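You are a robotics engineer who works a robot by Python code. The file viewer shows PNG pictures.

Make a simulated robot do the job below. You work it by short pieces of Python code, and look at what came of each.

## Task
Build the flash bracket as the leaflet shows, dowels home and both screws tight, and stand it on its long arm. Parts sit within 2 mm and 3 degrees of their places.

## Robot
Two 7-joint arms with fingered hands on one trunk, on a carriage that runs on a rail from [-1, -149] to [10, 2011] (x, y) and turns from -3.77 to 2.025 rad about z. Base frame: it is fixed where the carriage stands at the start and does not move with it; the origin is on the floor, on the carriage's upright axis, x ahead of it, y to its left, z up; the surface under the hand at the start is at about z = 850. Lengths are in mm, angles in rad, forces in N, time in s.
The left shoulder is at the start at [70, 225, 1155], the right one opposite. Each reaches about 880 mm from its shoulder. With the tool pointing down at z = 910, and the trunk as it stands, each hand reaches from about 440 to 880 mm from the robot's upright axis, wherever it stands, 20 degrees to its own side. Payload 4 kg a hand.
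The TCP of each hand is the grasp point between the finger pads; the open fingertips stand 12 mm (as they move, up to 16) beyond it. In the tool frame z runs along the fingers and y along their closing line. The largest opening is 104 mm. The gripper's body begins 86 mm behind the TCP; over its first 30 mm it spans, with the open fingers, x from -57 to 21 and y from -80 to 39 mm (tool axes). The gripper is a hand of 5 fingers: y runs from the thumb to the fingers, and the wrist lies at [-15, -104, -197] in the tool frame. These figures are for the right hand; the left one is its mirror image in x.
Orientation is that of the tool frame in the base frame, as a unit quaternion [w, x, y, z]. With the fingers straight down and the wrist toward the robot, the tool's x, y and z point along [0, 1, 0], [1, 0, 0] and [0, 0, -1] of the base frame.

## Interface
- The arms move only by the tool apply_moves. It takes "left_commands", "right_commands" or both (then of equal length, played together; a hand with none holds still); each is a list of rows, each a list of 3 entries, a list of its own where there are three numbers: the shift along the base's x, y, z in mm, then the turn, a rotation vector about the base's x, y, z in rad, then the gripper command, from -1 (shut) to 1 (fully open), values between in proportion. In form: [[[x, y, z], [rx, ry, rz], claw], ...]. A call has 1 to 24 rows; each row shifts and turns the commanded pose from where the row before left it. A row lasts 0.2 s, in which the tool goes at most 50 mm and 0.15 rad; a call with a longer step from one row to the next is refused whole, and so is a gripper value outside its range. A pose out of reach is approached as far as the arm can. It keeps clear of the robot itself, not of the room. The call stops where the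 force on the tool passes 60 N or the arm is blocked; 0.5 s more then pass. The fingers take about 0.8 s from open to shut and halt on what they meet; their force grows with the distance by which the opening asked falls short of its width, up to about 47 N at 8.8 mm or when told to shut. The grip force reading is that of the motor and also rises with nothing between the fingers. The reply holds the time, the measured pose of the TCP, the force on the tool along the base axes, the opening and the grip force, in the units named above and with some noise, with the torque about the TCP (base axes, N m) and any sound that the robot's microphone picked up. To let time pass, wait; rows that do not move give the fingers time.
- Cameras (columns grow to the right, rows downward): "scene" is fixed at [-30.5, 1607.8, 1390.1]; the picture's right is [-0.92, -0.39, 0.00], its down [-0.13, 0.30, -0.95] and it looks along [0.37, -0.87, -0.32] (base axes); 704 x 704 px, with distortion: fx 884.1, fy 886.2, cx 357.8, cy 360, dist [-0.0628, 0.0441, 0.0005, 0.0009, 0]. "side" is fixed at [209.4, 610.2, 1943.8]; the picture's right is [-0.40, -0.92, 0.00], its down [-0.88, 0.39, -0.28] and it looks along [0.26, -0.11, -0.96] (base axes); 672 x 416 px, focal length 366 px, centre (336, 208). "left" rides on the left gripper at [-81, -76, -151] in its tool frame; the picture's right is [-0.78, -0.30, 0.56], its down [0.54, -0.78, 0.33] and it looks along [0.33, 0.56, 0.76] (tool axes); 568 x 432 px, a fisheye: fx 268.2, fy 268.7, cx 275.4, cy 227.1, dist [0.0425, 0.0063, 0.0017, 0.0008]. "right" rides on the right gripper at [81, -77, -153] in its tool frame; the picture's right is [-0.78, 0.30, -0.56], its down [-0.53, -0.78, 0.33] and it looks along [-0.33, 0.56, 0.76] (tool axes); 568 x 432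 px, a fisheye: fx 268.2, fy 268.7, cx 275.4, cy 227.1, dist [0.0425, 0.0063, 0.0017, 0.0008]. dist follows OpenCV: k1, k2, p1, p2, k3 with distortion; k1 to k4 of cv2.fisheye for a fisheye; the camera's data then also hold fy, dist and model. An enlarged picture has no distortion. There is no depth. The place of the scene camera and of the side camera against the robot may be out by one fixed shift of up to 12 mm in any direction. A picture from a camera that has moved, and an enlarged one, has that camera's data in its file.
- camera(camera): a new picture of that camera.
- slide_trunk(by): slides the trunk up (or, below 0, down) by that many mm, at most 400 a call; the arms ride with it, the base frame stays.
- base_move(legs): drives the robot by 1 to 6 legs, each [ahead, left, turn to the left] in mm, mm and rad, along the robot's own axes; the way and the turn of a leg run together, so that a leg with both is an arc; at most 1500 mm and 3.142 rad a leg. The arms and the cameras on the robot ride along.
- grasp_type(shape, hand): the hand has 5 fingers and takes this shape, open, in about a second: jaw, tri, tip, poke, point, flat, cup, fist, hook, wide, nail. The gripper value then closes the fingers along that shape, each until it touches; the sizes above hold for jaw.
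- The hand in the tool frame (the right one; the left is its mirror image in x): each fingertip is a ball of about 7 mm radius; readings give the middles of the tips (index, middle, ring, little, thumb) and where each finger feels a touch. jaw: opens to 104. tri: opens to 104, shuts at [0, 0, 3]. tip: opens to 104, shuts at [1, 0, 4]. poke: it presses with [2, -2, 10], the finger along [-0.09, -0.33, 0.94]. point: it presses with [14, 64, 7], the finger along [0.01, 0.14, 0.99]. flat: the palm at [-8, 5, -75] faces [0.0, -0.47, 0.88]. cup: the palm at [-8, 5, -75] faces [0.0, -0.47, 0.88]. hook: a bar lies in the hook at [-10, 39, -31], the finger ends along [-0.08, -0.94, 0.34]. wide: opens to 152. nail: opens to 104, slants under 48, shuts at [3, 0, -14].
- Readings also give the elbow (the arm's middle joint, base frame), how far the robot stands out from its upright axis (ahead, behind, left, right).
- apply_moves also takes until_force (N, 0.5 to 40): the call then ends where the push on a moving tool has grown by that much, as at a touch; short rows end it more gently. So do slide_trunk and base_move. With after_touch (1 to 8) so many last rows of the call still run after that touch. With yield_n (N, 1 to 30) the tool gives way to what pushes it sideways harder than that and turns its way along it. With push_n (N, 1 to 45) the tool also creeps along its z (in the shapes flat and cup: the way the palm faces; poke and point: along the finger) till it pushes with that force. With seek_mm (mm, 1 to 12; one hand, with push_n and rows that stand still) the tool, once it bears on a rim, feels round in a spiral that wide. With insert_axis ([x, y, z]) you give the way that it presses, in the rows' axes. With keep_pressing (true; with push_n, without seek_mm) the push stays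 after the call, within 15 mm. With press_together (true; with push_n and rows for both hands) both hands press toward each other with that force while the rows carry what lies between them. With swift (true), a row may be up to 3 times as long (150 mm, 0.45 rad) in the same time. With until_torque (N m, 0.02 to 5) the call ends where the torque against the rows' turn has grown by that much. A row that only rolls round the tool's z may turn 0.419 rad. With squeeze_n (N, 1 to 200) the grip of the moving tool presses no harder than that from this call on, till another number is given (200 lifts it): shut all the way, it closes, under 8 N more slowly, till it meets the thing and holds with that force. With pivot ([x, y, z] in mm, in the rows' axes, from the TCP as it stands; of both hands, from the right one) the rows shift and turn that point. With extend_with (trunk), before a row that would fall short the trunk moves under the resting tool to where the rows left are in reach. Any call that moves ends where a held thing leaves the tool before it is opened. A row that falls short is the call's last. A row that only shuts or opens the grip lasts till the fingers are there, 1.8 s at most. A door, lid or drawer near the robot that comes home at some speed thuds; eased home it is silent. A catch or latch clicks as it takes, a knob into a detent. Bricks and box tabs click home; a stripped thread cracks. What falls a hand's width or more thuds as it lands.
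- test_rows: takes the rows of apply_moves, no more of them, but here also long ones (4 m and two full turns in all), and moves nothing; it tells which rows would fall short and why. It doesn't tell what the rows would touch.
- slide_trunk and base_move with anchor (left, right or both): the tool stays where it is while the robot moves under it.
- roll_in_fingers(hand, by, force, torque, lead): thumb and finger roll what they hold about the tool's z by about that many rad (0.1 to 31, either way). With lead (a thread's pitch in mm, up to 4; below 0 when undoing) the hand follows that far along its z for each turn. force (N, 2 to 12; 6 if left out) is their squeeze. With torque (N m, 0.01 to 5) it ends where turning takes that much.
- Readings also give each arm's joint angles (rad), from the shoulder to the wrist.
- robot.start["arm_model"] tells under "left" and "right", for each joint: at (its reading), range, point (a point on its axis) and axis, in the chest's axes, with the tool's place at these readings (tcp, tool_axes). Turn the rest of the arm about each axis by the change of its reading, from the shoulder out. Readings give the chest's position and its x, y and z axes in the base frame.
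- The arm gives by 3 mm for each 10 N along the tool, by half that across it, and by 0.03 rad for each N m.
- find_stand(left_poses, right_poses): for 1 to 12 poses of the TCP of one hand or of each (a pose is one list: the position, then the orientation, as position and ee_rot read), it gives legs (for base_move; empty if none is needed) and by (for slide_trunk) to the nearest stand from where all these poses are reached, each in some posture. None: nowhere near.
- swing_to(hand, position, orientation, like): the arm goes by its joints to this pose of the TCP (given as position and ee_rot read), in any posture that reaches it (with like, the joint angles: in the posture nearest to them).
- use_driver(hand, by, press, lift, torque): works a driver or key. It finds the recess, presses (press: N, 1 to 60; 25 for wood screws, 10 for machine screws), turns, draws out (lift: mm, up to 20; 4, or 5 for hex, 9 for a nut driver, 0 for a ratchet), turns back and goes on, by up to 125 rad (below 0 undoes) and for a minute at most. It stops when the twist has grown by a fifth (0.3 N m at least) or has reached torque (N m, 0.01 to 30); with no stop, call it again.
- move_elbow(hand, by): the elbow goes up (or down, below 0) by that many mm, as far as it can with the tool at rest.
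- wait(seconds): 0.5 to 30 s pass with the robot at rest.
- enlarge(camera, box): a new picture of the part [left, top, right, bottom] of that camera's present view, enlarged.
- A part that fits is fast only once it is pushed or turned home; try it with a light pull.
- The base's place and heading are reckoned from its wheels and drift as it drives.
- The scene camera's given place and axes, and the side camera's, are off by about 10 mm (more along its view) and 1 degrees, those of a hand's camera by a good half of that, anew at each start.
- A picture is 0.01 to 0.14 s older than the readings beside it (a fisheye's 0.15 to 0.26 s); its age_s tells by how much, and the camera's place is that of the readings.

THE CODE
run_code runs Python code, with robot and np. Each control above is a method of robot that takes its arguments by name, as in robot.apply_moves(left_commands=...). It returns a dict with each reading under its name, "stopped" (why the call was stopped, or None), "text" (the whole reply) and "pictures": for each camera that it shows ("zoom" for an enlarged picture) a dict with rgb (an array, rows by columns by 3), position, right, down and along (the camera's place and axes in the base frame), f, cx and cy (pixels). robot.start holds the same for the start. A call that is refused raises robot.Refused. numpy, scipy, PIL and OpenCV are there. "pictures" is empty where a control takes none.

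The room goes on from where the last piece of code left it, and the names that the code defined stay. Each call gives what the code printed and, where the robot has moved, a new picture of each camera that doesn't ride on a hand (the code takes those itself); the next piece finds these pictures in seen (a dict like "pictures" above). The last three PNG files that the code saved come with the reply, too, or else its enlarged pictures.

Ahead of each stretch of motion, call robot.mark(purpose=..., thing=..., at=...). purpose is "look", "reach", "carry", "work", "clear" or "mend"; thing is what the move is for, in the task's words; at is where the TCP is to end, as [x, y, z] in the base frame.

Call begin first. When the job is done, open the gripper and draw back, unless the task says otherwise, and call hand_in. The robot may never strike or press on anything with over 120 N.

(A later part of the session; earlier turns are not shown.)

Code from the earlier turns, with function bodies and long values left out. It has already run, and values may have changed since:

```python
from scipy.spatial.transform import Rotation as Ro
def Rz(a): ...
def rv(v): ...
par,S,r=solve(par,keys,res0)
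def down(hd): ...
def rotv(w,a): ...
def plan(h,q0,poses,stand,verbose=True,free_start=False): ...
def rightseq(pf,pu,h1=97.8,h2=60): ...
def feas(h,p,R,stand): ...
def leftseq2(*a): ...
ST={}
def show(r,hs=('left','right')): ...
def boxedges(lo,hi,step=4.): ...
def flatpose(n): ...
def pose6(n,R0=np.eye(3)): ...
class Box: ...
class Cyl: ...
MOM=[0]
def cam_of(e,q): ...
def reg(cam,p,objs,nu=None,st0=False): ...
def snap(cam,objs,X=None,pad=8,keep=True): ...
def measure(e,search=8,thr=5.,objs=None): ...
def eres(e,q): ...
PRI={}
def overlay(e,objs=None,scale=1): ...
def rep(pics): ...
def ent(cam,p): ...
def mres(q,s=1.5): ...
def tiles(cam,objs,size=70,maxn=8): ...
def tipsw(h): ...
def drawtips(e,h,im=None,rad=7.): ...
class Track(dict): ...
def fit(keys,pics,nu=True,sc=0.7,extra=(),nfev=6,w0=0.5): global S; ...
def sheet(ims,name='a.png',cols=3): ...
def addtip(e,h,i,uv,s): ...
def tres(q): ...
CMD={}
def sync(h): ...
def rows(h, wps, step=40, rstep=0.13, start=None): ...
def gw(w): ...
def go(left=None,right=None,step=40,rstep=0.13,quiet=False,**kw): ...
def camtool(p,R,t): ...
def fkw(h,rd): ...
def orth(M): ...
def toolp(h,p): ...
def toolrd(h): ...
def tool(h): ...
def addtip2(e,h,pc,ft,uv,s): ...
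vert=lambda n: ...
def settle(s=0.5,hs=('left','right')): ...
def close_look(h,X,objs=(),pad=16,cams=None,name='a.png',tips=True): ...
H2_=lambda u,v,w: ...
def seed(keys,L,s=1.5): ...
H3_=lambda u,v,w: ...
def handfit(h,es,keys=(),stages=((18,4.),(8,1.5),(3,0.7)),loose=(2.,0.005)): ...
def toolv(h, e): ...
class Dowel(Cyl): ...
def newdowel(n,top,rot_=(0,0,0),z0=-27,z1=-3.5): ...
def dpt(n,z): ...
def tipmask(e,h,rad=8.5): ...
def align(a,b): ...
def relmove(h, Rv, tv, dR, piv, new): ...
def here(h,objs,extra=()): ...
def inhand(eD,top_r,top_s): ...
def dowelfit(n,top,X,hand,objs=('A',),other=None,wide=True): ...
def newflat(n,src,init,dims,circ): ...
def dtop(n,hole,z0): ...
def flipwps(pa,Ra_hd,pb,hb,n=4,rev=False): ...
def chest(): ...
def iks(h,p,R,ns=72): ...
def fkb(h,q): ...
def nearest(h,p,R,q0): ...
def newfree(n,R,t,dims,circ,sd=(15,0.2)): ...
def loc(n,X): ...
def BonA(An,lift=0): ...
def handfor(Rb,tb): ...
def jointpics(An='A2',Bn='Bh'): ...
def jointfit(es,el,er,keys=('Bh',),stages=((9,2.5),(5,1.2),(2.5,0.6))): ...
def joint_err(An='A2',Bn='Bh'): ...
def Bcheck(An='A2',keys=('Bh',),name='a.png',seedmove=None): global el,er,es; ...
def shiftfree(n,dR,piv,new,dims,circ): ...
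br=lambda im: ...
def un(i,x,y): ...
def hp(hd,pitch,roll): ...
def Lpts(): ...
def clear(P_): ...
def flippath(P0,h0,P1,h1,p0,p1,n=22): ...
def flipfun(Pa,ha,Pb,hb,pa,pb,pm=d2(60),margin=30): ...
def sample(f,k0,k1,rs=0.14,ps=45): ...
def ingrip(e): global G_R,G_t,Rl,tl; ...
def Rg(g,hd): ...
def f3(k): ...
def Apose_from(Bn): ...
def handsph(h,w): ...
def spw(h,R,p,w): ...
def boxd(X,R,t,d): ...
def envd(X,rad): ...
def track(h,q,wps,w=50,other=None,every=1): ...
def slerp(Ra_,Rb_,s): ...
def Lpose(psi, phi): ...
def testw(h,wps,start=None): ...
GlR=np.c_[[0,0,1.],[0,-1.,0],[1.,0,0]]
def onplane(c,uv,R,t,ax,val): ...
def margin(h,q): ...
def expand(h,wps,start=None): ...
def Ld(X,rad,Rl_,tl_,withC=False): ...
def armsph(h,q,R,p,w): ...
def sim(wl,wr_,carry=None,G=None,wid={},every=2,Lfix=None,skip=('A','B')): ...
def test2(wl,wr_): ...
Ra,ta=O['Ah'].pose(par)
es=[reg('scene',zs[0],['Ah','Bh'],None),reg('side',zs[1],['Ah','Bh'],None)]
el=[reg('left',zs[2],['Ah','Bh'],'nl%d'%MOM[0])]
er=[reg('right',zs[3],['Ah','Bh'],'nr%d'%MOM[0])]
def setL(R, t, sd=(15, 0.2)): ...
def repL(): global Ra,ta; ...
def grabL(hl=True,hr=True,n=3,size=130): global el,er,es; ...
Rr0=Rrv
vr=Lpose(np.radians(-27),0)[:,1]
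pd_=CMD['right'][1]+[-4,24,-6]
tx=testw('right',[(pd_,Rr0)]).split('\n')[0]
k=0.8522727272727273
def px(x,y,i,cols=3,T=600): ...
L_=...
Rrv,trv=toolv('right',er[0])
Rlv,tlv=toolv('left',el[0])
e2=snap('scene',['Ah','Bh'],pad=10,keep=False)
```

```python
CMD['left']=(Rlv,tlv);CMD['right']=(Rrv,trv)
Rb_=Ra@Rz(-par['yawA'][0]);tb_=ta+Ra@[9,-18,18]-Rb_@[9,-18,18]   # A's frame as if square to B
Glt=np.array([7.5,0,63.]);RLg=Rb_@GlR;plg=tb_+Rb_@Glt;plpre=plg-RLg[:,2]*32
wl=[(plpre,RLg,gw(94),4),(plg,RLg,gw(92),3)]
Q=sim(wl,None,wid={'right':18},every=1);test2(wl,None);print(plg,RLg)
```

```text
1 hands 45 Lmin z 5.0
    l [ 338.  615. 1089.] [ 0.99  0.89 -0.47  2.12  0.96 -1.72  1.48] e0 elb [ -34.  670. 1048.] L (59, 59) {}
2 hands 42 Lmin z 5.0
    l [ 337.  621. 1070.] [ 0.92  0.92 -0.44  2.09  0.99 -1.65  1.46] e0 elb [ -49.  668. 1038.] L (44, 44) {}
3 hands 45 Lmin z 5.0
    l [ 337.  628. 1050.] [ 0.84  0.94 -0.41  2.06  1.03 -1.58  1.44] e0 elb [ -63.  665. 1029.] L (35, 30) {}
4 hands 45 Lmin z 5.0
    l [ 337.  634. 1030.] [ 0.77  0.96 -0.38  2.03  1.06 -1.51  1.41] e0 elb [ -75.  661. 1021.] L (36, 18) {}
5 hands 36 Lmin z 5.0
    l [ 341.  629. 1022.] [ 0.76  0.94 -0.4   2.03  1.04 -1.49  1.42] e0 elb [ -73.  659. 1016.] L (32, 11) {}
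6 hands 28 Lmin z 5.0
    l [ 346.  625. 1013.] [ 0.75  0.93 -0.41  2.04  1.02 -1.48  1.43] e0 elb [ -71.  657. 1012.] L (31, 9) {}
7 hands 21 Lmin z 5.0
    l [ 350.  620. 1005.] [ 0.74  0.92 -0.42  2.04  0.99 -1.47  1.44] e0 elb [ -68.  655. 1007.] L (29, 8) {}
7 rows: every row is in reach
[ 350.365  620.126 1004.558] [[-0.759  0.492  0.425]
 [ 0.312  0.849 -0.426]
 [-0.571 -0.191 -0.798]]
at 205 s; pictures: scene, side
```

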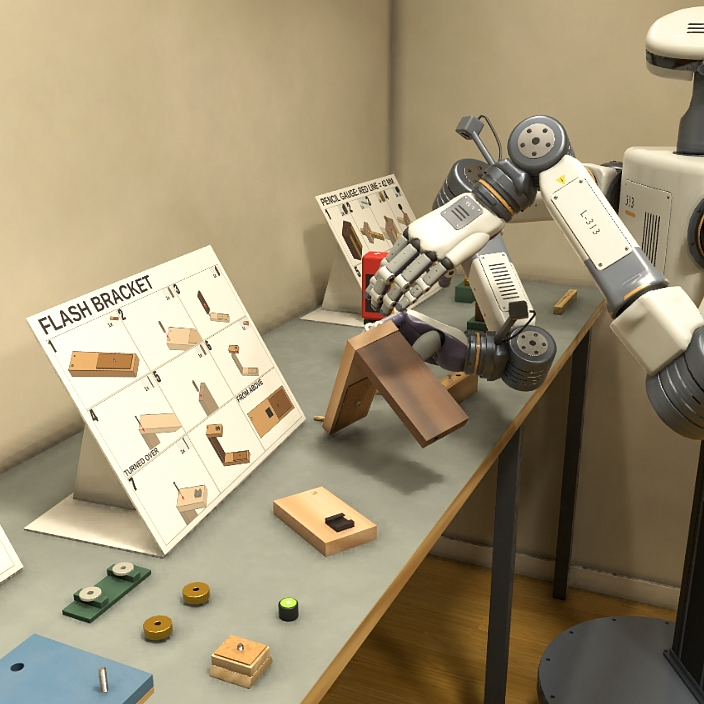

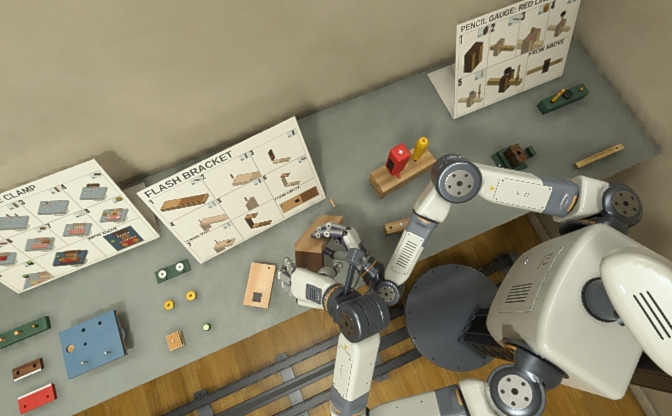

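```python
def sq(): 
    Rb_=Ra@Rz(-par['yawA'][0]);return Rb_,ta+Ra@[9,-18,18]-Rb_@[9,-18,18]
robot.mark(purpose='mend',thing='upright',at=[float(x) for x in plg])
r=go(left=[(plpre,RLg,gw(94),4),(None,None,None,2)])
setL(Ra,ta,(15,0.2));grabL(hr=False,n=2,size=170);er=[]
jointfit(es,el,er,keys=('Bh',),stages=((26,7.),(16,4.),(8,2.5),(4,1.2),(2.5,0.6)));repL()
Rlv,tlv=toolv('left',el[0]);Rb_,tb_=sq();RL2=Rb_@GlR;pl2=tb_+Rb_@Glt;print('change',pl2-plg,Ro.from_matrix(RL2@RLg.T).as_rotvec(),'hand',tlv-plpre)
sheet([overlay(e) for e in es+el],'a.png',2)
```

```text
t 206.9 stopped: None
left [ 336.7  635.4 1030.1] y [ 0.494  0.849 -0.19 ] z [ 0.432 -0.429 -0.794] F [0.0, 0.2, -1.0] T [0.01, 0.01, 0.01] w 91.1 g 0.1 q [0.754, 0.955, -0.368, 2.03, 1.065, -1.497, 1.4] elb [-78.8, 659.4, 1021.0]
left_mean force: [0.22, 0.37, -0.44] | right_mean force: [0.24, -0.06, -3.1] | right_touch: [[9.1, 5.7, 5.1], [-8.5, 7.7, 3.4], -, -, [1.2, -11.3, 2.7]] | left joints allow a turn about the tool's z of: [3.84, -1.92] | stops so far: 1, the hardest at 65 N
left off cmd [-0.515  0.297 -0.84 ] [-0.003 -0.008 -0.002]
[('scene', 368, 0.19), ('side', 360, 0.99), ('left', 195, 0.29), ('left', 67, 0.2)]
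yaw [2.231] gap [0.261] ta [ 396.835  603.685 1048.311] phi 56.22332677869201 psi -32.885573254209035 v_z 0.21748897039176926
 far [array([482.8, 538.9, 852.4]), array([445.7, 481.5, 867.7])] Bend [array([293.7, 683. , 934.9]), array([256.6, 625.6, 950.2]), array([287.1, 691.1, 949.5]), array([250. , 633.8, 964.8])]
change [1.36  1.837 2.921] [ 0.022  0.028 -0.033] hand [ 0.549  0.258 -0.362]
at 207 s; pictures: scene, side, a.png
```

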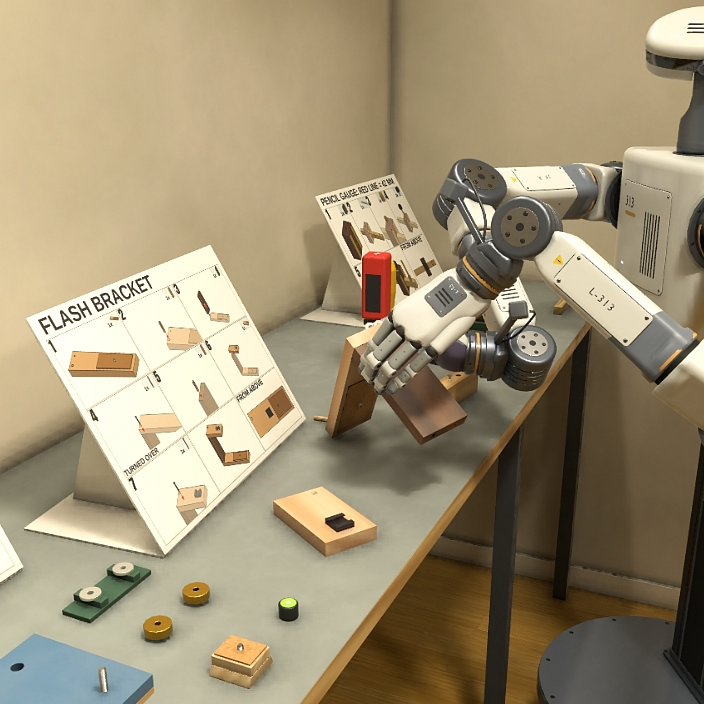

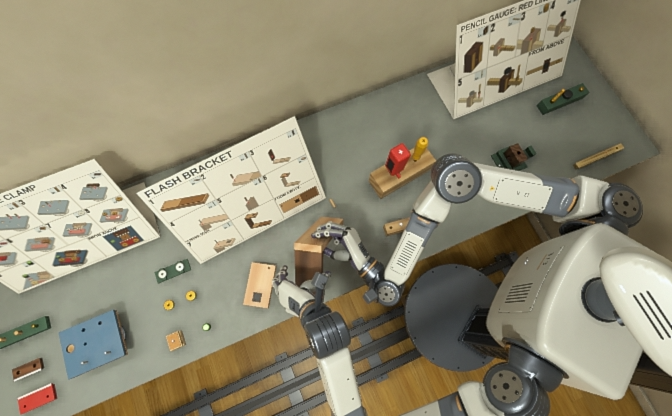

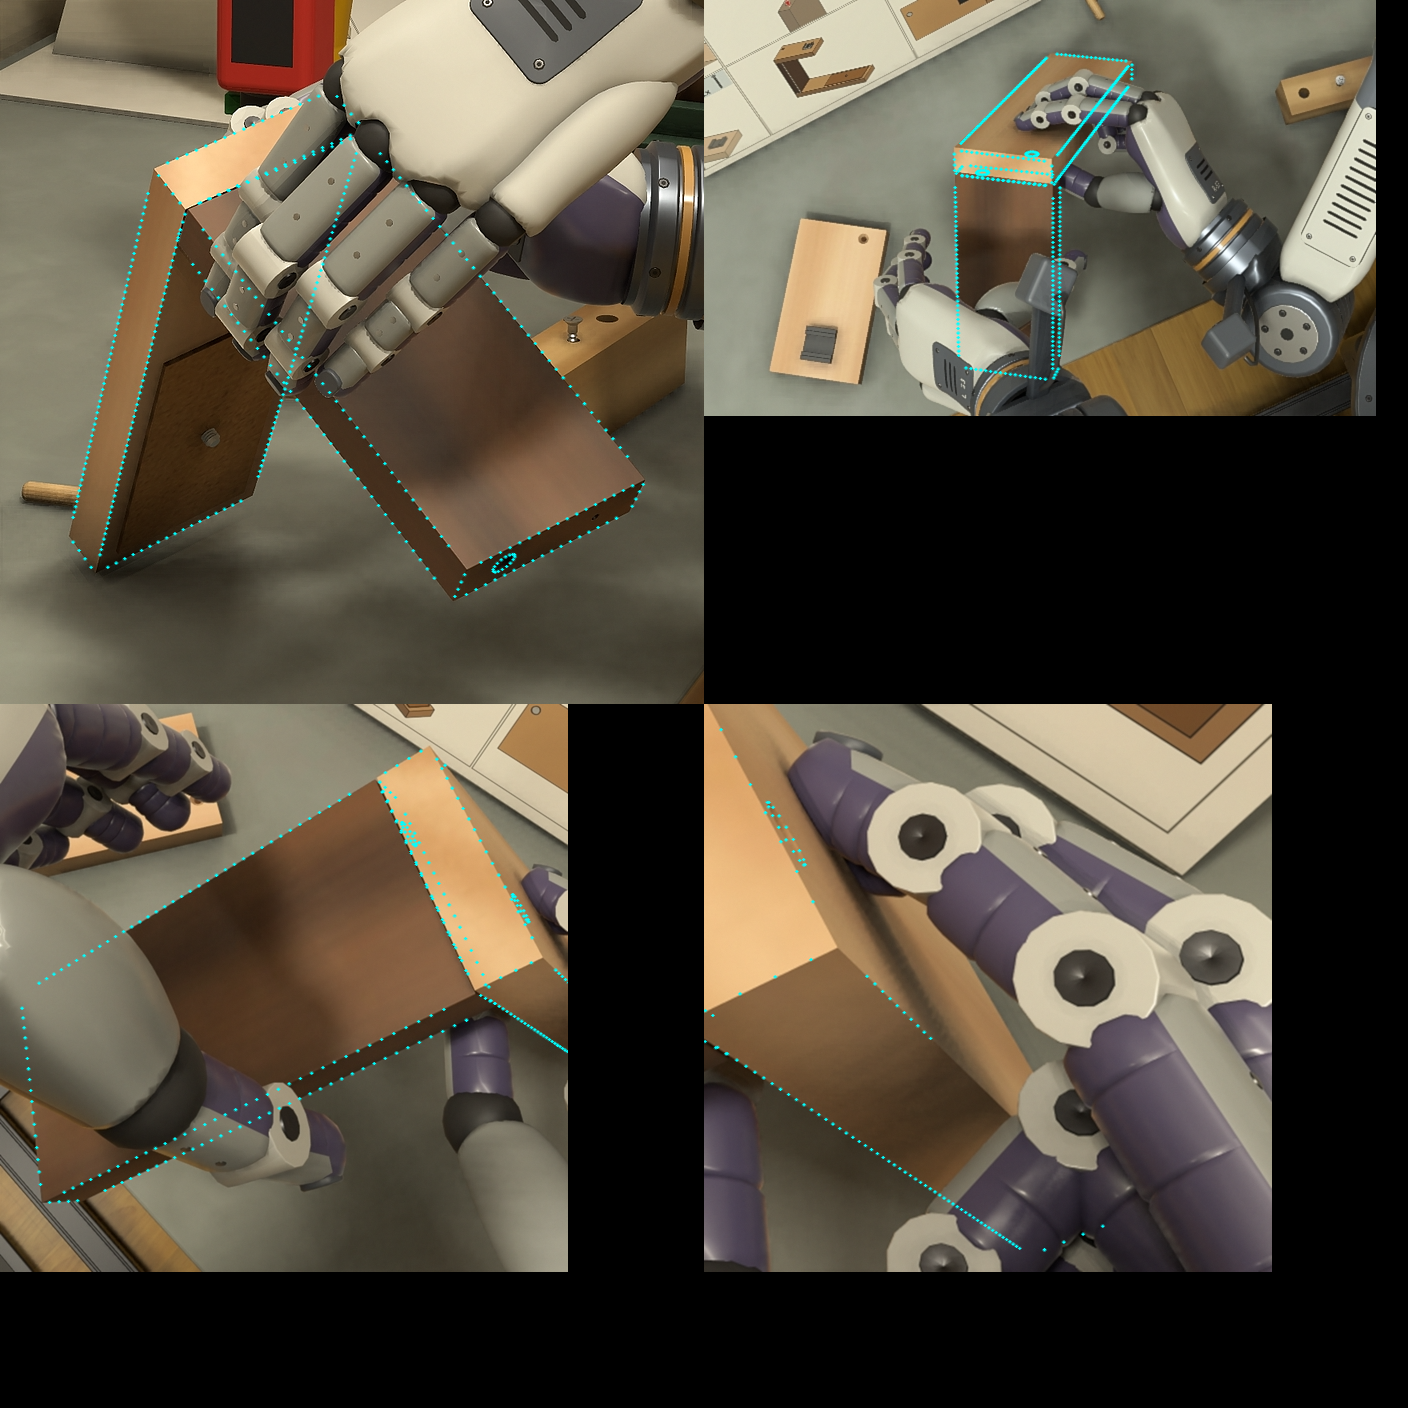

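```python
CMD['left']=(Rlv,tlv);RLg,plg=RL2,pl2
r=go(left=[(plg,RLg,gw(88),3),(plg,RLg,gw(84),1),(plg,RLg,-1,1),(plg,RLg,-1,2)],squeeze_n=32)
print(r['left_fingertips'],r['right_fingertips'],r['right_gripper_force'])
setL(Ra,ta,(15,0.2));grabL(n=2,size=170)
jointfit(es,el,er,keys=('Bh','yawA'),stages=((20,6.),(12,3.),(6,2.),(2.5,0.6)));repL()
def lefttips():
    global Rlv,tlv
    Rlv,tlv=toolv('left',el[0]);Rb_,tb_=sq();print('left in L',Rb_.T@(tlv-tb_),'rot vs plan',np.degrees(Ro.from_matrix(GlR.T@Rb_.T@Rlv).as_rotvec()));print((np.array(ST['left_fingertips'])@Rlv.T+tlv-tb_)@Rb_)
    print([None if c_ is None else np.round(Rb_.T@(Rlv@np.array(c_)+tlv-tb_),1) for c_ in ST.get('left_touch',[])])
lefttips()
sheet([overlay(e) for e in es+el+er],'a.png',3)
```

```text
t 210.7 stopped: None
left [ 348.7  621.8 1006.2] y [ 0.521  0.833 -0.185] z [ 0.387 -0.424 -0.819] F [-0.2, -1.9, 0.6] T [0.02, -0.01, -0.13] w 56.7 g 31.8 q [0.759, 0.909, -0.431, 2.021, 1.009, -1.494, 1.375] elb [-62.5, 656.8, 1009.7]
left_mean force: [0.14, -0.4, -0.18] | left_touch: [[-5.3, 35.2, 4.3], [11.5, 34.2, 4.6], [26.5, 34.1, -0.2], -, [-1.5, -36.3, 3.3]] | right_mean force: [-0.11, 0.4, -2.92] | right_touch: [[9.3, 5.8, 4.3], [-9.5, 8.5, 3.2], -, -, [1.3, -11.1, 3.2]] | left joints allow a turn about the tool's z of: [3.84, -1.92] | stops so far: 1, the hardest at 65 N
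left off cmd [-2.175 -0.122 -2.251] [ 0.001 -0.004 -0.008]
[[-6.1, 37.3, 4.2], [11.1, 38.2, 3.2], [26.8, 37.8, 0.2], [42.1, 34.4, -12.2], [-0.7, -39.6, 3.3]] [[8.8, 10.1, 5.1], [-9.0, 12.0, 3.7], [-25.0, -4.1, -65.9], [-36.7, -4.7, -71.0], [0.8, -15.1, 2.9]] 19.0
[('scene', 353, 0.19), ('side', 342, 1.1), ('left', 196, 0.23), ('left', 111, 0.15), ('right', 143, 0.46), ('right', 30, 0.29)]
yaw [2.296] gap [0.261] ta [ 397.12   604.111 1047.478] phi 56.19172736577705 psi -31.84008710914678 v_z 0.23217471966600697
 far [array([482.7, 538.3, 851.8]), array([446.8, 480.5, 868.1])] Bend [array([291.7, 680. , 933.9]), array([255.8, 622.2, 950.1]), array([285. , 688.2, 948.4]), array([249.1, 630.4, 964.7])]
left in L [ 7.428  0.345 63.395] rot vs plan [0.173 0.417 1.747]
[[ 11.789 -36.739  56.192]
 [ 10.668 -38.166  73.349]
 [  7.553 -38.254  89.031]
 [ -4.968 -35.358 104.337]
 [ 10.609  39.957  63.927]]
[array([ 11.9, -34.7,  57.1]), array([ 12.1, -34.2,  73.9]), array([  7.1, -34.5,  88.8]), None, array([10.6, 36.7, 63. ])]
sheet scale 0.8522727272727273
at 211 s; pictures: scene, side, a.png
```

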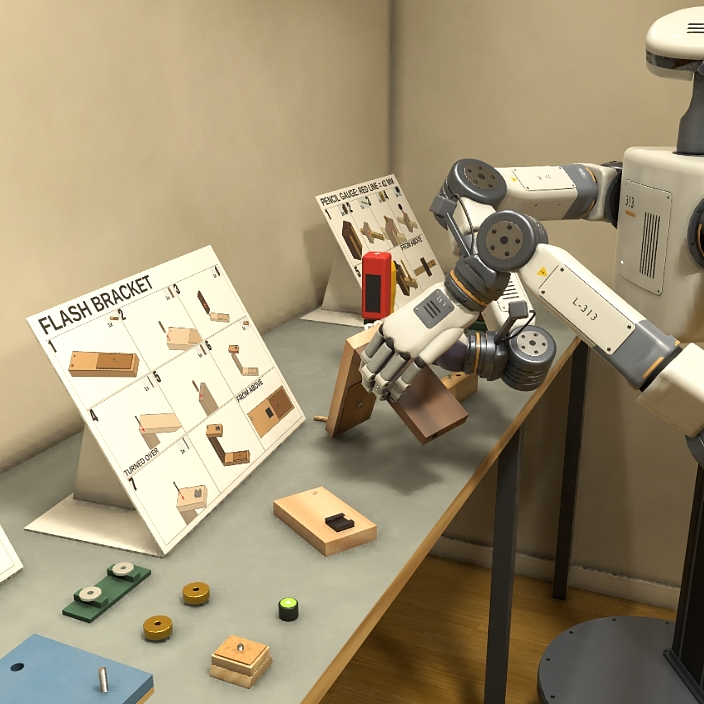

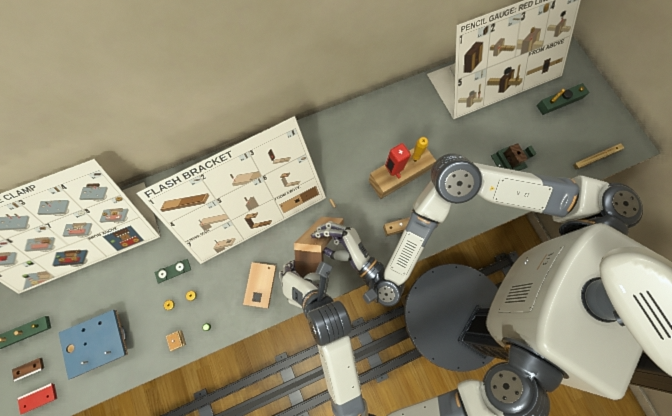

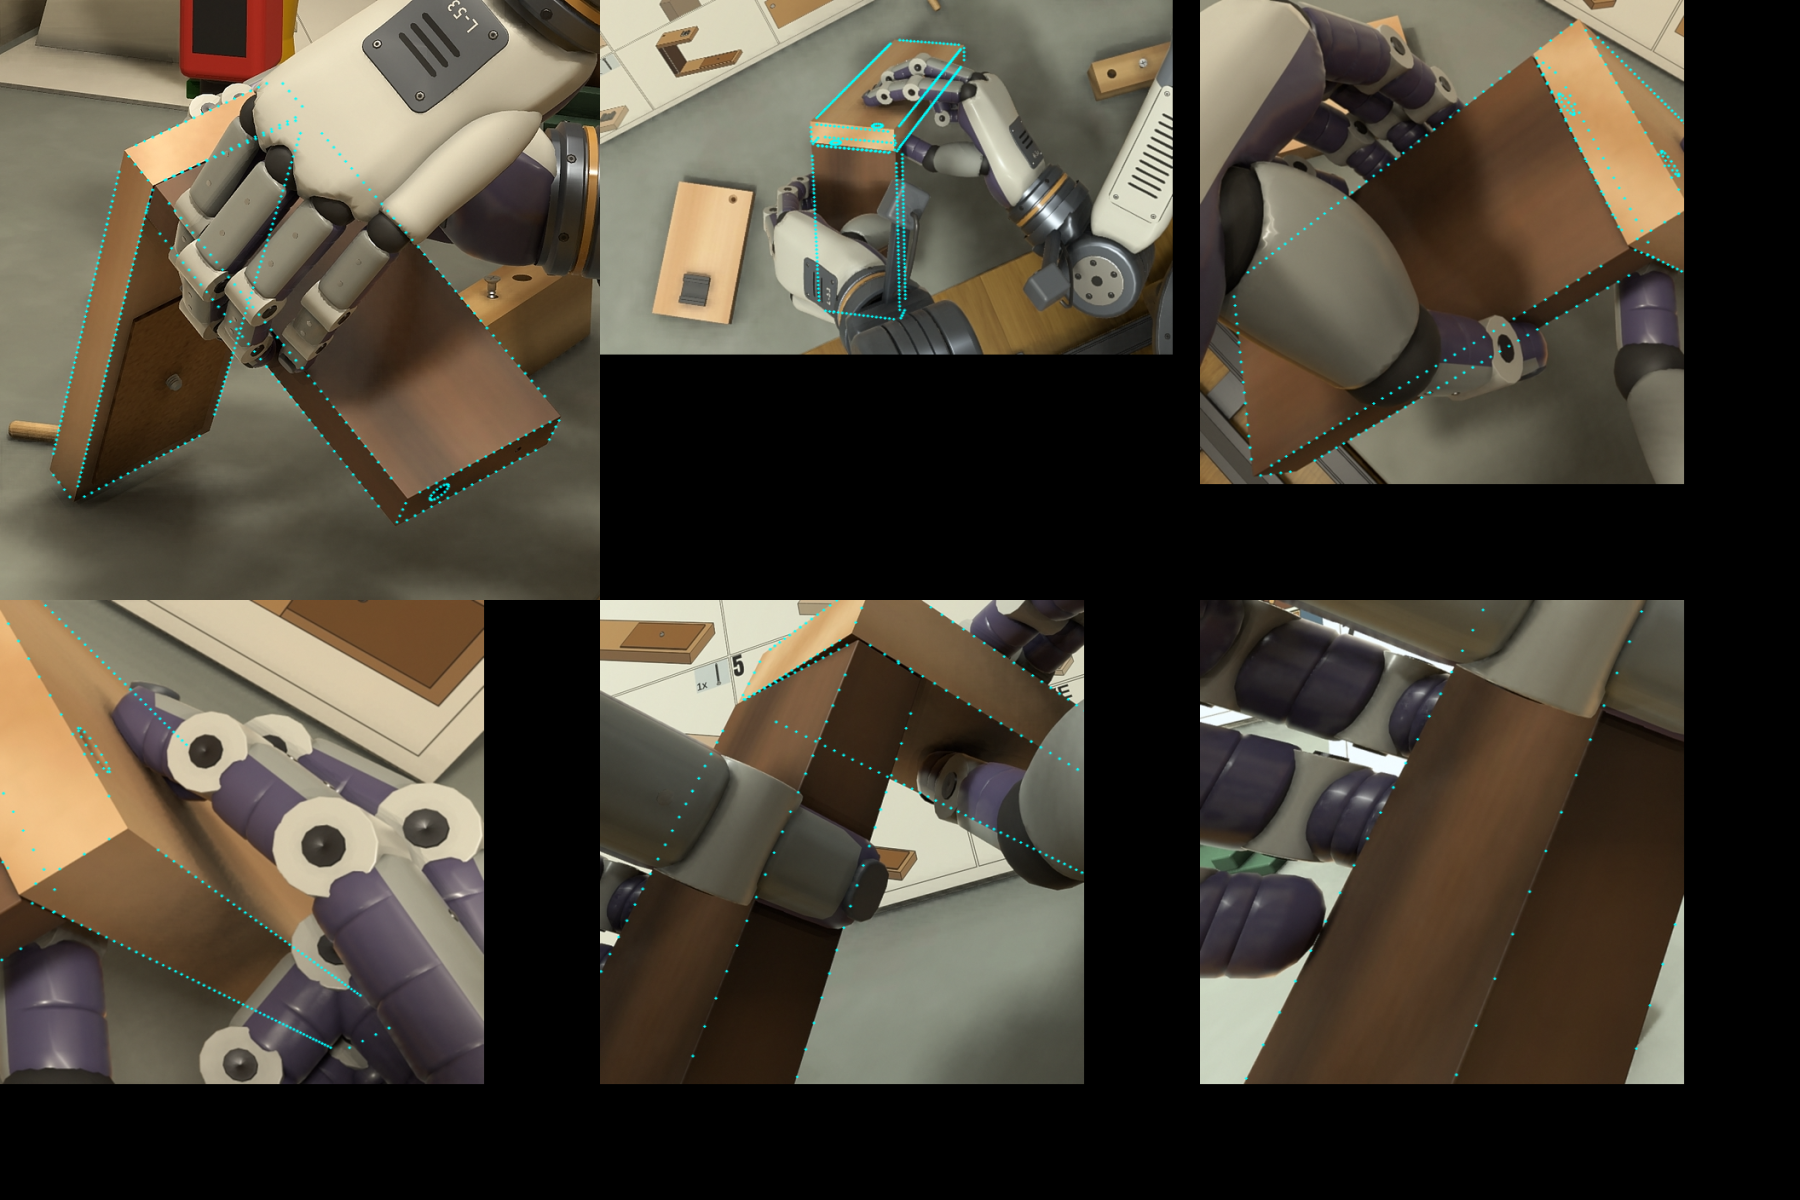

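```python
Rrv,trv=toolv('right',er[0]);CMD['right']=(Rrv,trv)
pa=trv-Rrv[:,2]*62+[0,0,3]
test2(None,[(None,None,gw(44),1),(pa,Rrv,gw(44),2)])
robot.mark(purpose='clear',thing='long arm',at=[float(x) for x in pa])
r=go(right=[(None,None,gw(44),1),(pa,Rrv,gw(44),3),(None,None,None,2)]);show(r,('left',));print(r['left_fingertips'])
setL(Ra,ta,(15,0.2));grabL(n=2,size=170)
jointfit(es,el,er,keys=('Bh','yawA'),stages=((20,6.),(12,3.),(6,2.),(2.5,0.6)));repL();lefttips()
sheet([overlay(e) for e in es+el+er],'a.png',3)
```

```text
3 rows: right hand would fall short: row 3 (row 3: the arm would meet the robot's body; short by 5.0 mm and 0.0 rad; another posture of the arm reaches the last pose; with extend_with the robot looks for a place from which the rows are in reach)
t 212.8 stopped: None
right [ 376.   532.5 1016.2] y [ 0.769 -0.391  0.505] z [ 0.569  0.779 -0.264] F [0.7, 0.7, -0.3] T [-0.02, -0.01, 0.03] w 44.5 g 0.0 q [1.799, -0.367, -2.203, 1.684, -2.679, 2.007, 0.162] elb [364.6, 247.0, 1209.4]
left_touch: [[-4.3, 35.3, 4.6], [11.0, 34.4, 4.0], [27.3, 34.5, 0.2], -, [0.2, -35.8, 2.8]] | right hand out of reach, approached as far as the arm can: row 4 (row 4: the arm would meet the robot's body; short by 7.0 mm and 0.0 rad) | right joints allow a turn about the tool's z of: [4.363, 0.0] | stops so far: 1, the hardest at 65 N
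right off cmd [ 2.235  3.511 -3.495] [ 0.002 -0.003  0.   ]
t 212.8 stopped: None
left [ 348.5  622.3 1005.8] y [ 0.521  0.834 -0.183] z [ 0.389 -0.423 -0.818] F [-0.1, 0.9, 0.1] T [0.05, 0.04, -0.03] w 56.7 g 32.3 q [0.775, 0.92, -0.449, 2.021, 1.016, -1.489, 1.386] elb [-63.3, 657.1, 1014.9]
left_touch: [[-4.3, 35.3, 4.6], [11.0, 34.4, 4.0], [27.3, 34.5, 0.2], -, [0.2, -35.8, 2.8]] | right hand out of reach, approached as far as the arm can: row 4 (row 4: the arm would meet the robot's body; short by 7.0 mm and 0.0 rad) | right joints allow a turn about the tool's z of: [4.363, 0.0] | stops so far: 1, the hardest at 65 N
[[-5.2, 38.5, 5.0], [11.8, 39.5, 3.9], [26.8, 37.8, 0.2], [42.1, 34.4, -12.2], [-0.4, -40.1, 2.9]]
[('scene', 346, 0.2), ('side', 322, 1.18), ('left', 203, 0.2), ('left', 150, 0.11), ('right', 198, 0.27), ('right', 122, 0.25)]
yaw [2.047] gap [0.261] ta [ 396.769  604.873 1046.624] phi 56.656686419781906 psi -31.567188192948223 v_z 0.22776034974949494
 far [array([481.7, 540.9, 850.1]), array([446.1, 482.8, 866. ])] Bend [array([290.7, 681.4, 934.1]), array([255. , 623.3, 950. ]), array([284. , 689.5, 948.7]), array([248.3, 631.4, 964.7])]
left in L [ 7.319  0.317 62.968] rot vs plan [ 0.033 -0.221  1.57 ]
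[[ 12.319 -38.023  56.697]
 [ 11.285 -39.489  73.667]
 [  7.642 -38.203  88.722]
 [ -4.701 -35.232 104.157]
 [ 10.196  40.414  63.656]]
[array([ 11.9, -34.8,  57.7]), array([ 11.4, -34.4,  73. ]), array([  7.6, -34.9,  89.3]), None, array([10.1, 36.1, 64.1])]
sheet scale 0.8522727272727273
at 213 s; pictures: scene, side, a.png
```

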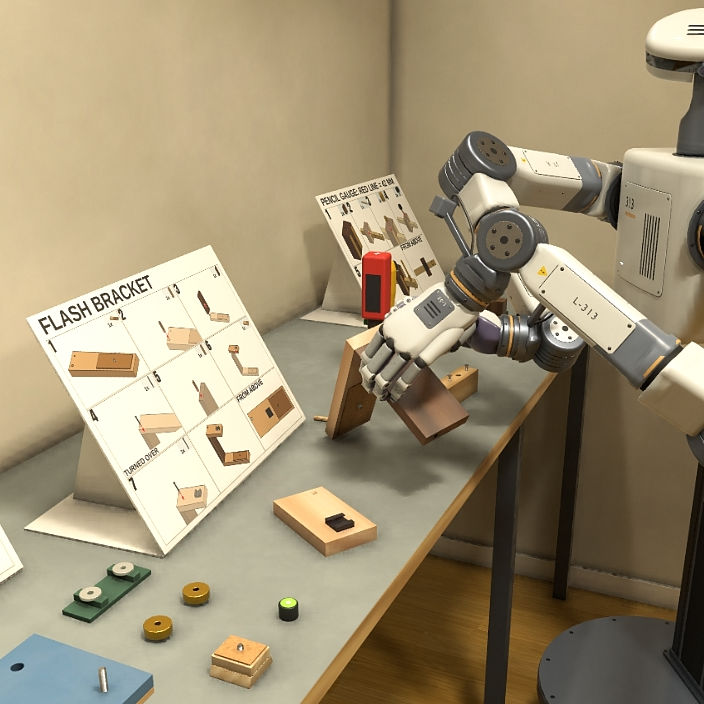

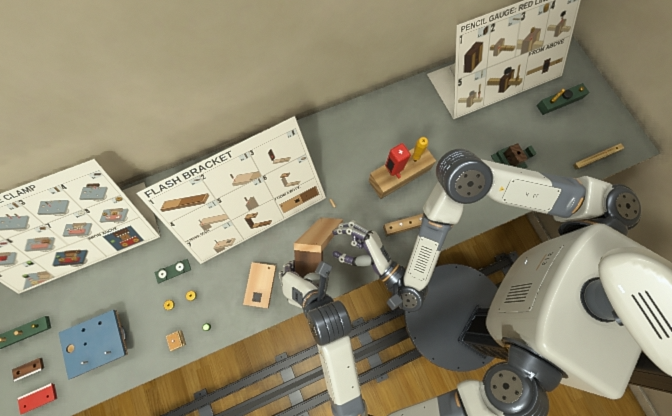

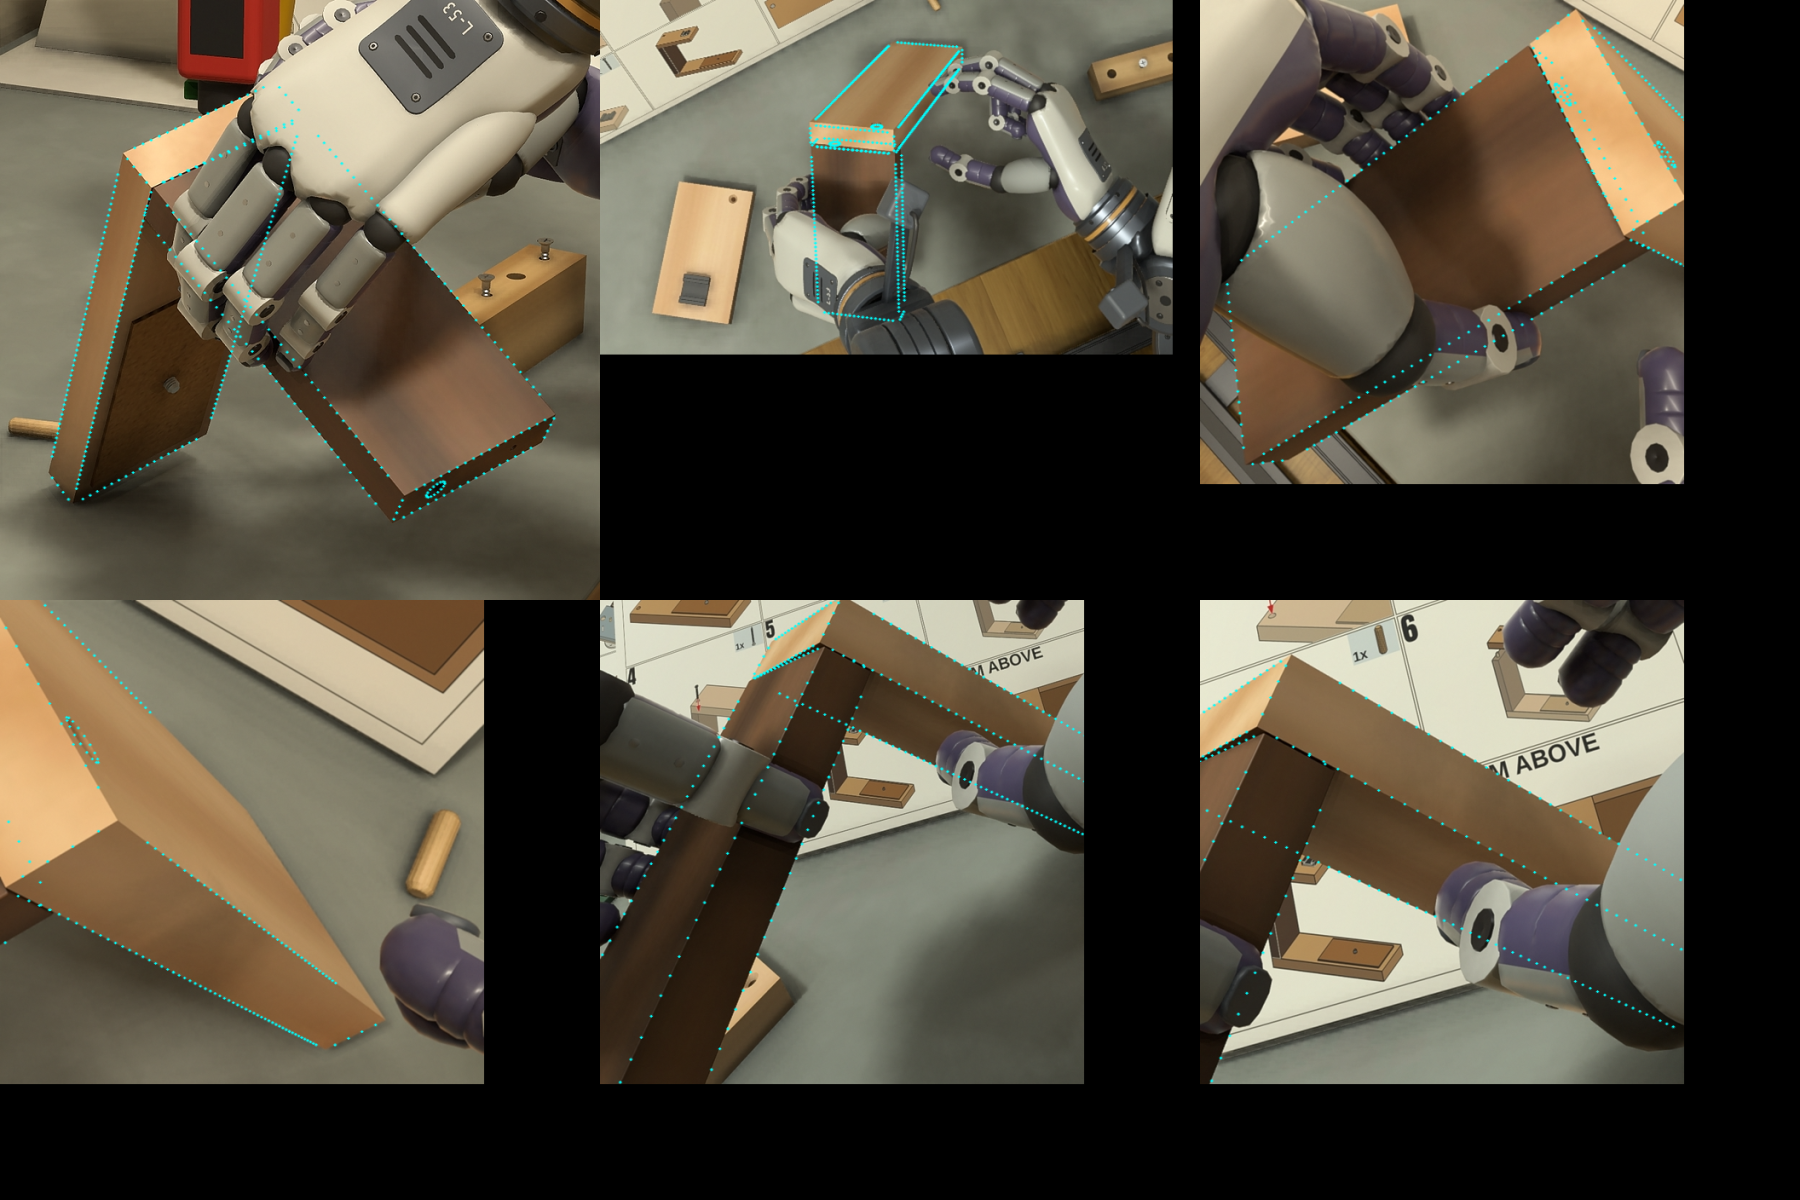

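```python
CMD['left']=(Rlv,tlv);Rrv,trv=toolv('right',er[0]);CMD['right']=(Rrv,trv)
def gripL():
    Rb_,tb_=sq();return Rb_.T@Rlv,Rb_.T@(tlv-tb_)
GL=gripL();psiF=np.radians(-48);hingeF=np.array([337,606,850.55])
def onhinge(phi,dz=0,G=None):
    G=G or GL;R=Lpose(psiF,np.radians(phi));t=hingeF+[0,0,dz]-R@[18,0,168];return t+R@G[1],R@G[0]
Rb_,tb_=sq();R1=Lpose(np.radians(-35),np.radians(52));t1=tb_+[0,-2,0];t1[2]=850.55+14-(R1@[220,0,18])[2]
pwait=np.array([470,312,1118.]);Rwait=down(np.radians(7.6))
Rh=rv(Ro.from_matrix(Rwait@Rrv.T).as_rotvec()*0.45)@Rrv
wr_=[(trv+[6,-50,22],rv(Ro.from_matrix(Rwait@Rrv.T).as_rotvec()*0.14)@Rrv,None,3),((395,400,1085),Rh,None,5),(pwait,Rwait,gw(58),8)]
wl=[(None,None,-1,3),(t1+R1@GL[1],R1@GL[0],-1,4),onhinge(32,10)+(-1,8),(None,None,None,3)]
Q=sim(wl,wr_,'left',GL,wid={'left':70},every=2);test2(wl,wr_)
for hd in (15,35,55):
    print(hd,testw('right',[(w[0],w[1]) for w in wr_]+[((372,328,1040),down(np.radians(15))),((372,328,1220),down(np.radians(15))),((318,600,1220),down(np.radians(hd))),((318,600,1140),down(np.radians(hd)))]).split('\n')[0][:200])
print(testw('left',[onhinge(32,10),onhinge(15),onhinge(0)]).split('\n')[0][:200])
```

```text
2 hands 61 Lmin z -2.0
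    l [ 351.  622. 1007.] [ 0.78  0.92 -0.45  2.02  1.01 -1.49  1.39] e0 elb [ -64.  657. 1013.] L  {}
    r [ 378.  499. 1031.] [ 1.88 -0.26 -2.13  1.87 -2.61  1.99  0.1 ] e0 elb [ 388.  221. 1243.] L (48, 56) {}
4 hands 99 Lmin z 2.0
    l [ 353.  623. 1006.] [ 0.74  0.93 -0.44  2.04  0.99 -1.43  1.37] e0 elb [ -72.  656. 1011.] L  {}
    r [ 383.  466. 1048.] [ 1.97 -0.13 -2.05  2.03 -2.51  1.94  0.  ] e0 elb [ 410.  186. 1274.] L (81, 90) {}
6 hands 123 Lmin z 10.0
    l [ 357.  626. 1005.] [ 0.67  0.96 -0.41  2.06  0.94 -1.29  1.33] e0 elb [ -88.  652. 1005.] L  {}
    r [ 389.  433. 1067.] [ 2.05  0.01 -1.96  2.15 -2.38  1.86 -0.14] e0 elb [ 430.  143. 1304.] L (118, 128) {}
8 hands 139 Lmin z 15.0
    l [361. 621. 998.] [ 0.58  0.97 -0.37  2.08  0.93 -1.16  1.29] e0 elb [-103.  647.  997.] L  {}
    r [ 395.  400. 1085.] [ 2.12  0.15 -1.87  2.23 -2.22  1.78 -0.32] e0 elb [ 444.   95. 1326.] L (151, 163) {}
10 hands 154 Lmin z 18.0
    l [363. 607. 986.] [ 0.48  0.97 -0.34  2.08  0.98 -1.03  1.25] e0 elb [-116.  639.  987.] L  {}
    r [ 414.  378. 1093.] [ 2.17  0.28 -1.83  2.21 -2.08  1.67 -0.56] e0 elb [ 456.   50. 1335.] L (163, 180) {}
12 hands 179 Lmin z 22.0
    l [365. 592. 974.] [ 0.4   0.96 -0.32  2.06  1.05 -0.9   1.19] e0 elb [-127.  631.  977.] L  {}
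    r [ 432.  356. 1102.] [ 2.2   0.39 -1.8   2.15 -1.92  1.6  -0.82] e0 elb [ 462.   15. 1338.] L (177, 201) {'driver': 39}
14 hands 209 Lmin z 18.0
    l [367. 578. 961.] [ 0.33  0.95 -0.31  2.04  1.14 -0.78  1.09] e0 elb [-134.  622.  967.] L  {}
    r [ 451.  334. 1110.] [ 2.21  0.45 -1.79  2.06 -1.76  1.59 -1.08] e0 elb [ 465.   -9. 1338.] L (191, 224) {'driver': 28}
16 hands 234 Lmin z 10.0
    l [368. 571. 955.] [ 0.3   0.94 -0.31  2.02  1.19 -0.72  1.03] e0 elb [-137.  618.  962.] L  {}
    r [ 470.  312. 1118.] [ 2.22  0.49 -1.79  1.95 -1.63  1.63 -1.32] e0 elb [ 467.  -21. 1337.] L (211, 251) {'driver': 25}
18 hands 234 Lmin z 10.0
    l [368. 571. 955.] [ 0.3   0.94 -0.31  2.02  1.19 -0.72  1.03] e0 elb [-137.  618.  962.] L  {}
    r [ 470.  312. 1118.] [ 2.22  0.49 -1.79  1.95 -1.63  1.63 -1.32] e0 elb [ 467.  -21. 1337.] L (211, 251) {'driver': 25}
18 rows: every row is in reach
15 right hand would fall short: row 6, 7 (row 6: the arm would meet the robot's body; short by 68.0 mm and 0.0 rad; no clear posture reaches the last pose from here; it does with the tool turned by [0.12
35 right hand would fall short: row 6, 7 (row 6: the arm would meet the robot's body; short by 33.0 mm and 0.035 rad; another posture of the arm reaches the last pose; with extend_with the robot looks fo
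55 every row is in reach
every row is in reach
at 213 s; pictures: scene, side
```

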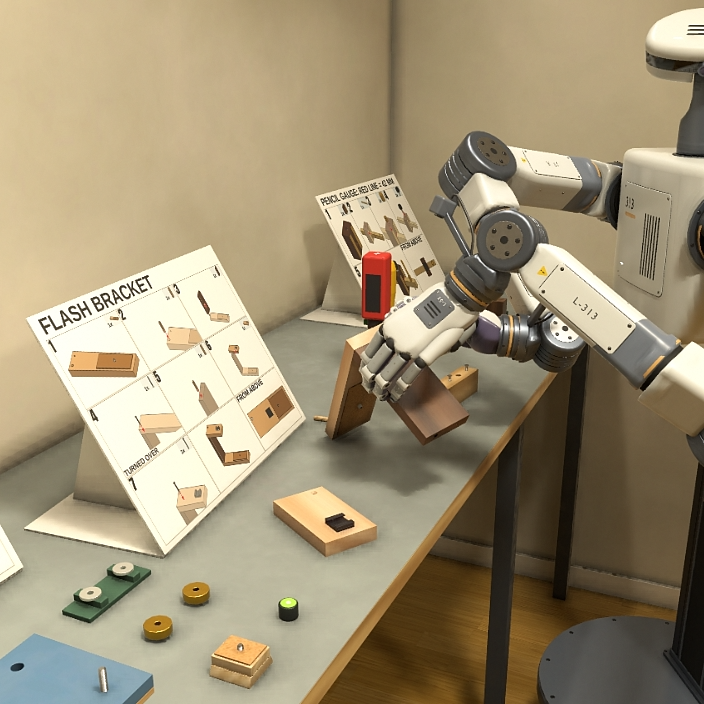

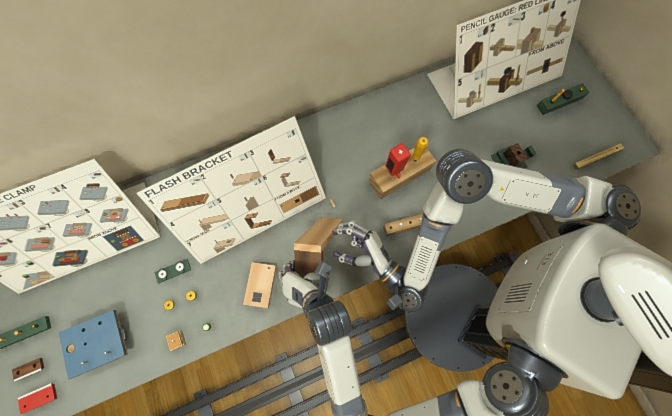

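```python
hingeF=np.array([340,598,850.55]);RF=Lpose(psiF,0);tF=hingeF-RF@[18,0,168];print(tF)
pwait=tF+RF@[190,4,-62];Rwait=down(np.radians(42));dv=Ro.from_matrix(Rwait@Rrv.T).as_rotvec();print(pwait,np.linalg.norm(dv))
wr_=[(trv+[6,-40,22],rv(dv*0.14)@Rrv,None,3),((400,445,1075),rv(dv*0.5)@Rrv,gw(70),5),(pwait,Rwait,1,7)]
wl=[(None,None,-1,3),(t1+R1@GL[1],R1@GL[0],-1,4),onhinge(32,10)+(-1,8),(None,None,None,3)]
Q=sim(wl,wr_,'left',GL,wid={'left':70},every=3);test2(wl,wr_)
```

```text
[ 327.956  611.377 1018.55 ]
[ 452.118  467.503 1080.55 ] 1.5051149262642307
3 hands 71 Lmin z -2.0
    l [ 351.  622. 1007.] [ 0.78  0.92 -0.45  2.02  1.01 -1.49  1.39] e0 elb [ -64.  657. 1013.] L  {}
    r [ 380.  492. 1039.] [ 1.95 -0.21 -2.14  1.96 -2.62  1.91  0.04] e0 elb [ 396.  205. 1266.] L (57, 64) {}
6 hands 114 Lmin z 10.0
    l [ 357.  626. 1005.] [ 0.67  0.96 -0.41  2.06  0.94 -1.29  1.33] e0 elb [ -88.  652. 1005.] L  {}
    r [ 392.  464. 1061.] [ 2.13  0.01 -2.08  2.13 -2.51  1.61 -0.24] e0 elb [ 420.  135. 1326.] L (94, 103) {}
9 hands 112 Lmin z 16.0
    l [363. 612. 992.] [ 0.53  0.97 -0.36  2.08  0.95 -1.1   1.28] e0 elb [-108.  643.  992.] L  {}
    r [ 407.  448. 1076.] [ 2.26  0.18 -2.04  2.12 -2.3   1.26 -0.65] e0 elb [ 430.   71. 1360.] L (108, 121) {}
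12 hands 108 Lmin z 22.0
    l [367. 587. 974.] [ 0.4   0.95 -0.33  2.07  1.03 -0.91  1.2 ] e0 elb [-124.  630.  975.] L  {}
    r [ 430.  458. 1078.] [ 2.3   0.21 -2.06  1.92 -1.95  1.01 -1.19] e0 elb [ 426.   59. 1370.] L (97, 114) {}
15 hands 125 Lmin z 10.0
    l [371. 563. 955.] [ 0.31  0.92 -0.32  2.04  1.15 -0.73  1.06] e0 elb [-134.  616.  958.] L  {}
    r [ 452.  468. 1081.] [ 2.25  0.16 -2.03  1.62 -1.54  1.01 -1.83] e0 elb [ 427.   79. 1359.] L (96, 116) {}
18 hands 125 Lmin z 10.0
    l [371. 563. 955.] [ 0.31  0.92 -0.32  2.04  1.15 -0.73  1.06] e0 elb [-134.  616.  958.] L  {}
    r [ 452.  468. 1081.] [ 2.25  0.16 -2.03  1.62 -1.54  1.01 -1.83] e0 elb [ 427.   79. 1359.] L (96, 116) {}
18 rows: every row is in reach
at 213 s; pictures: scene, side
```

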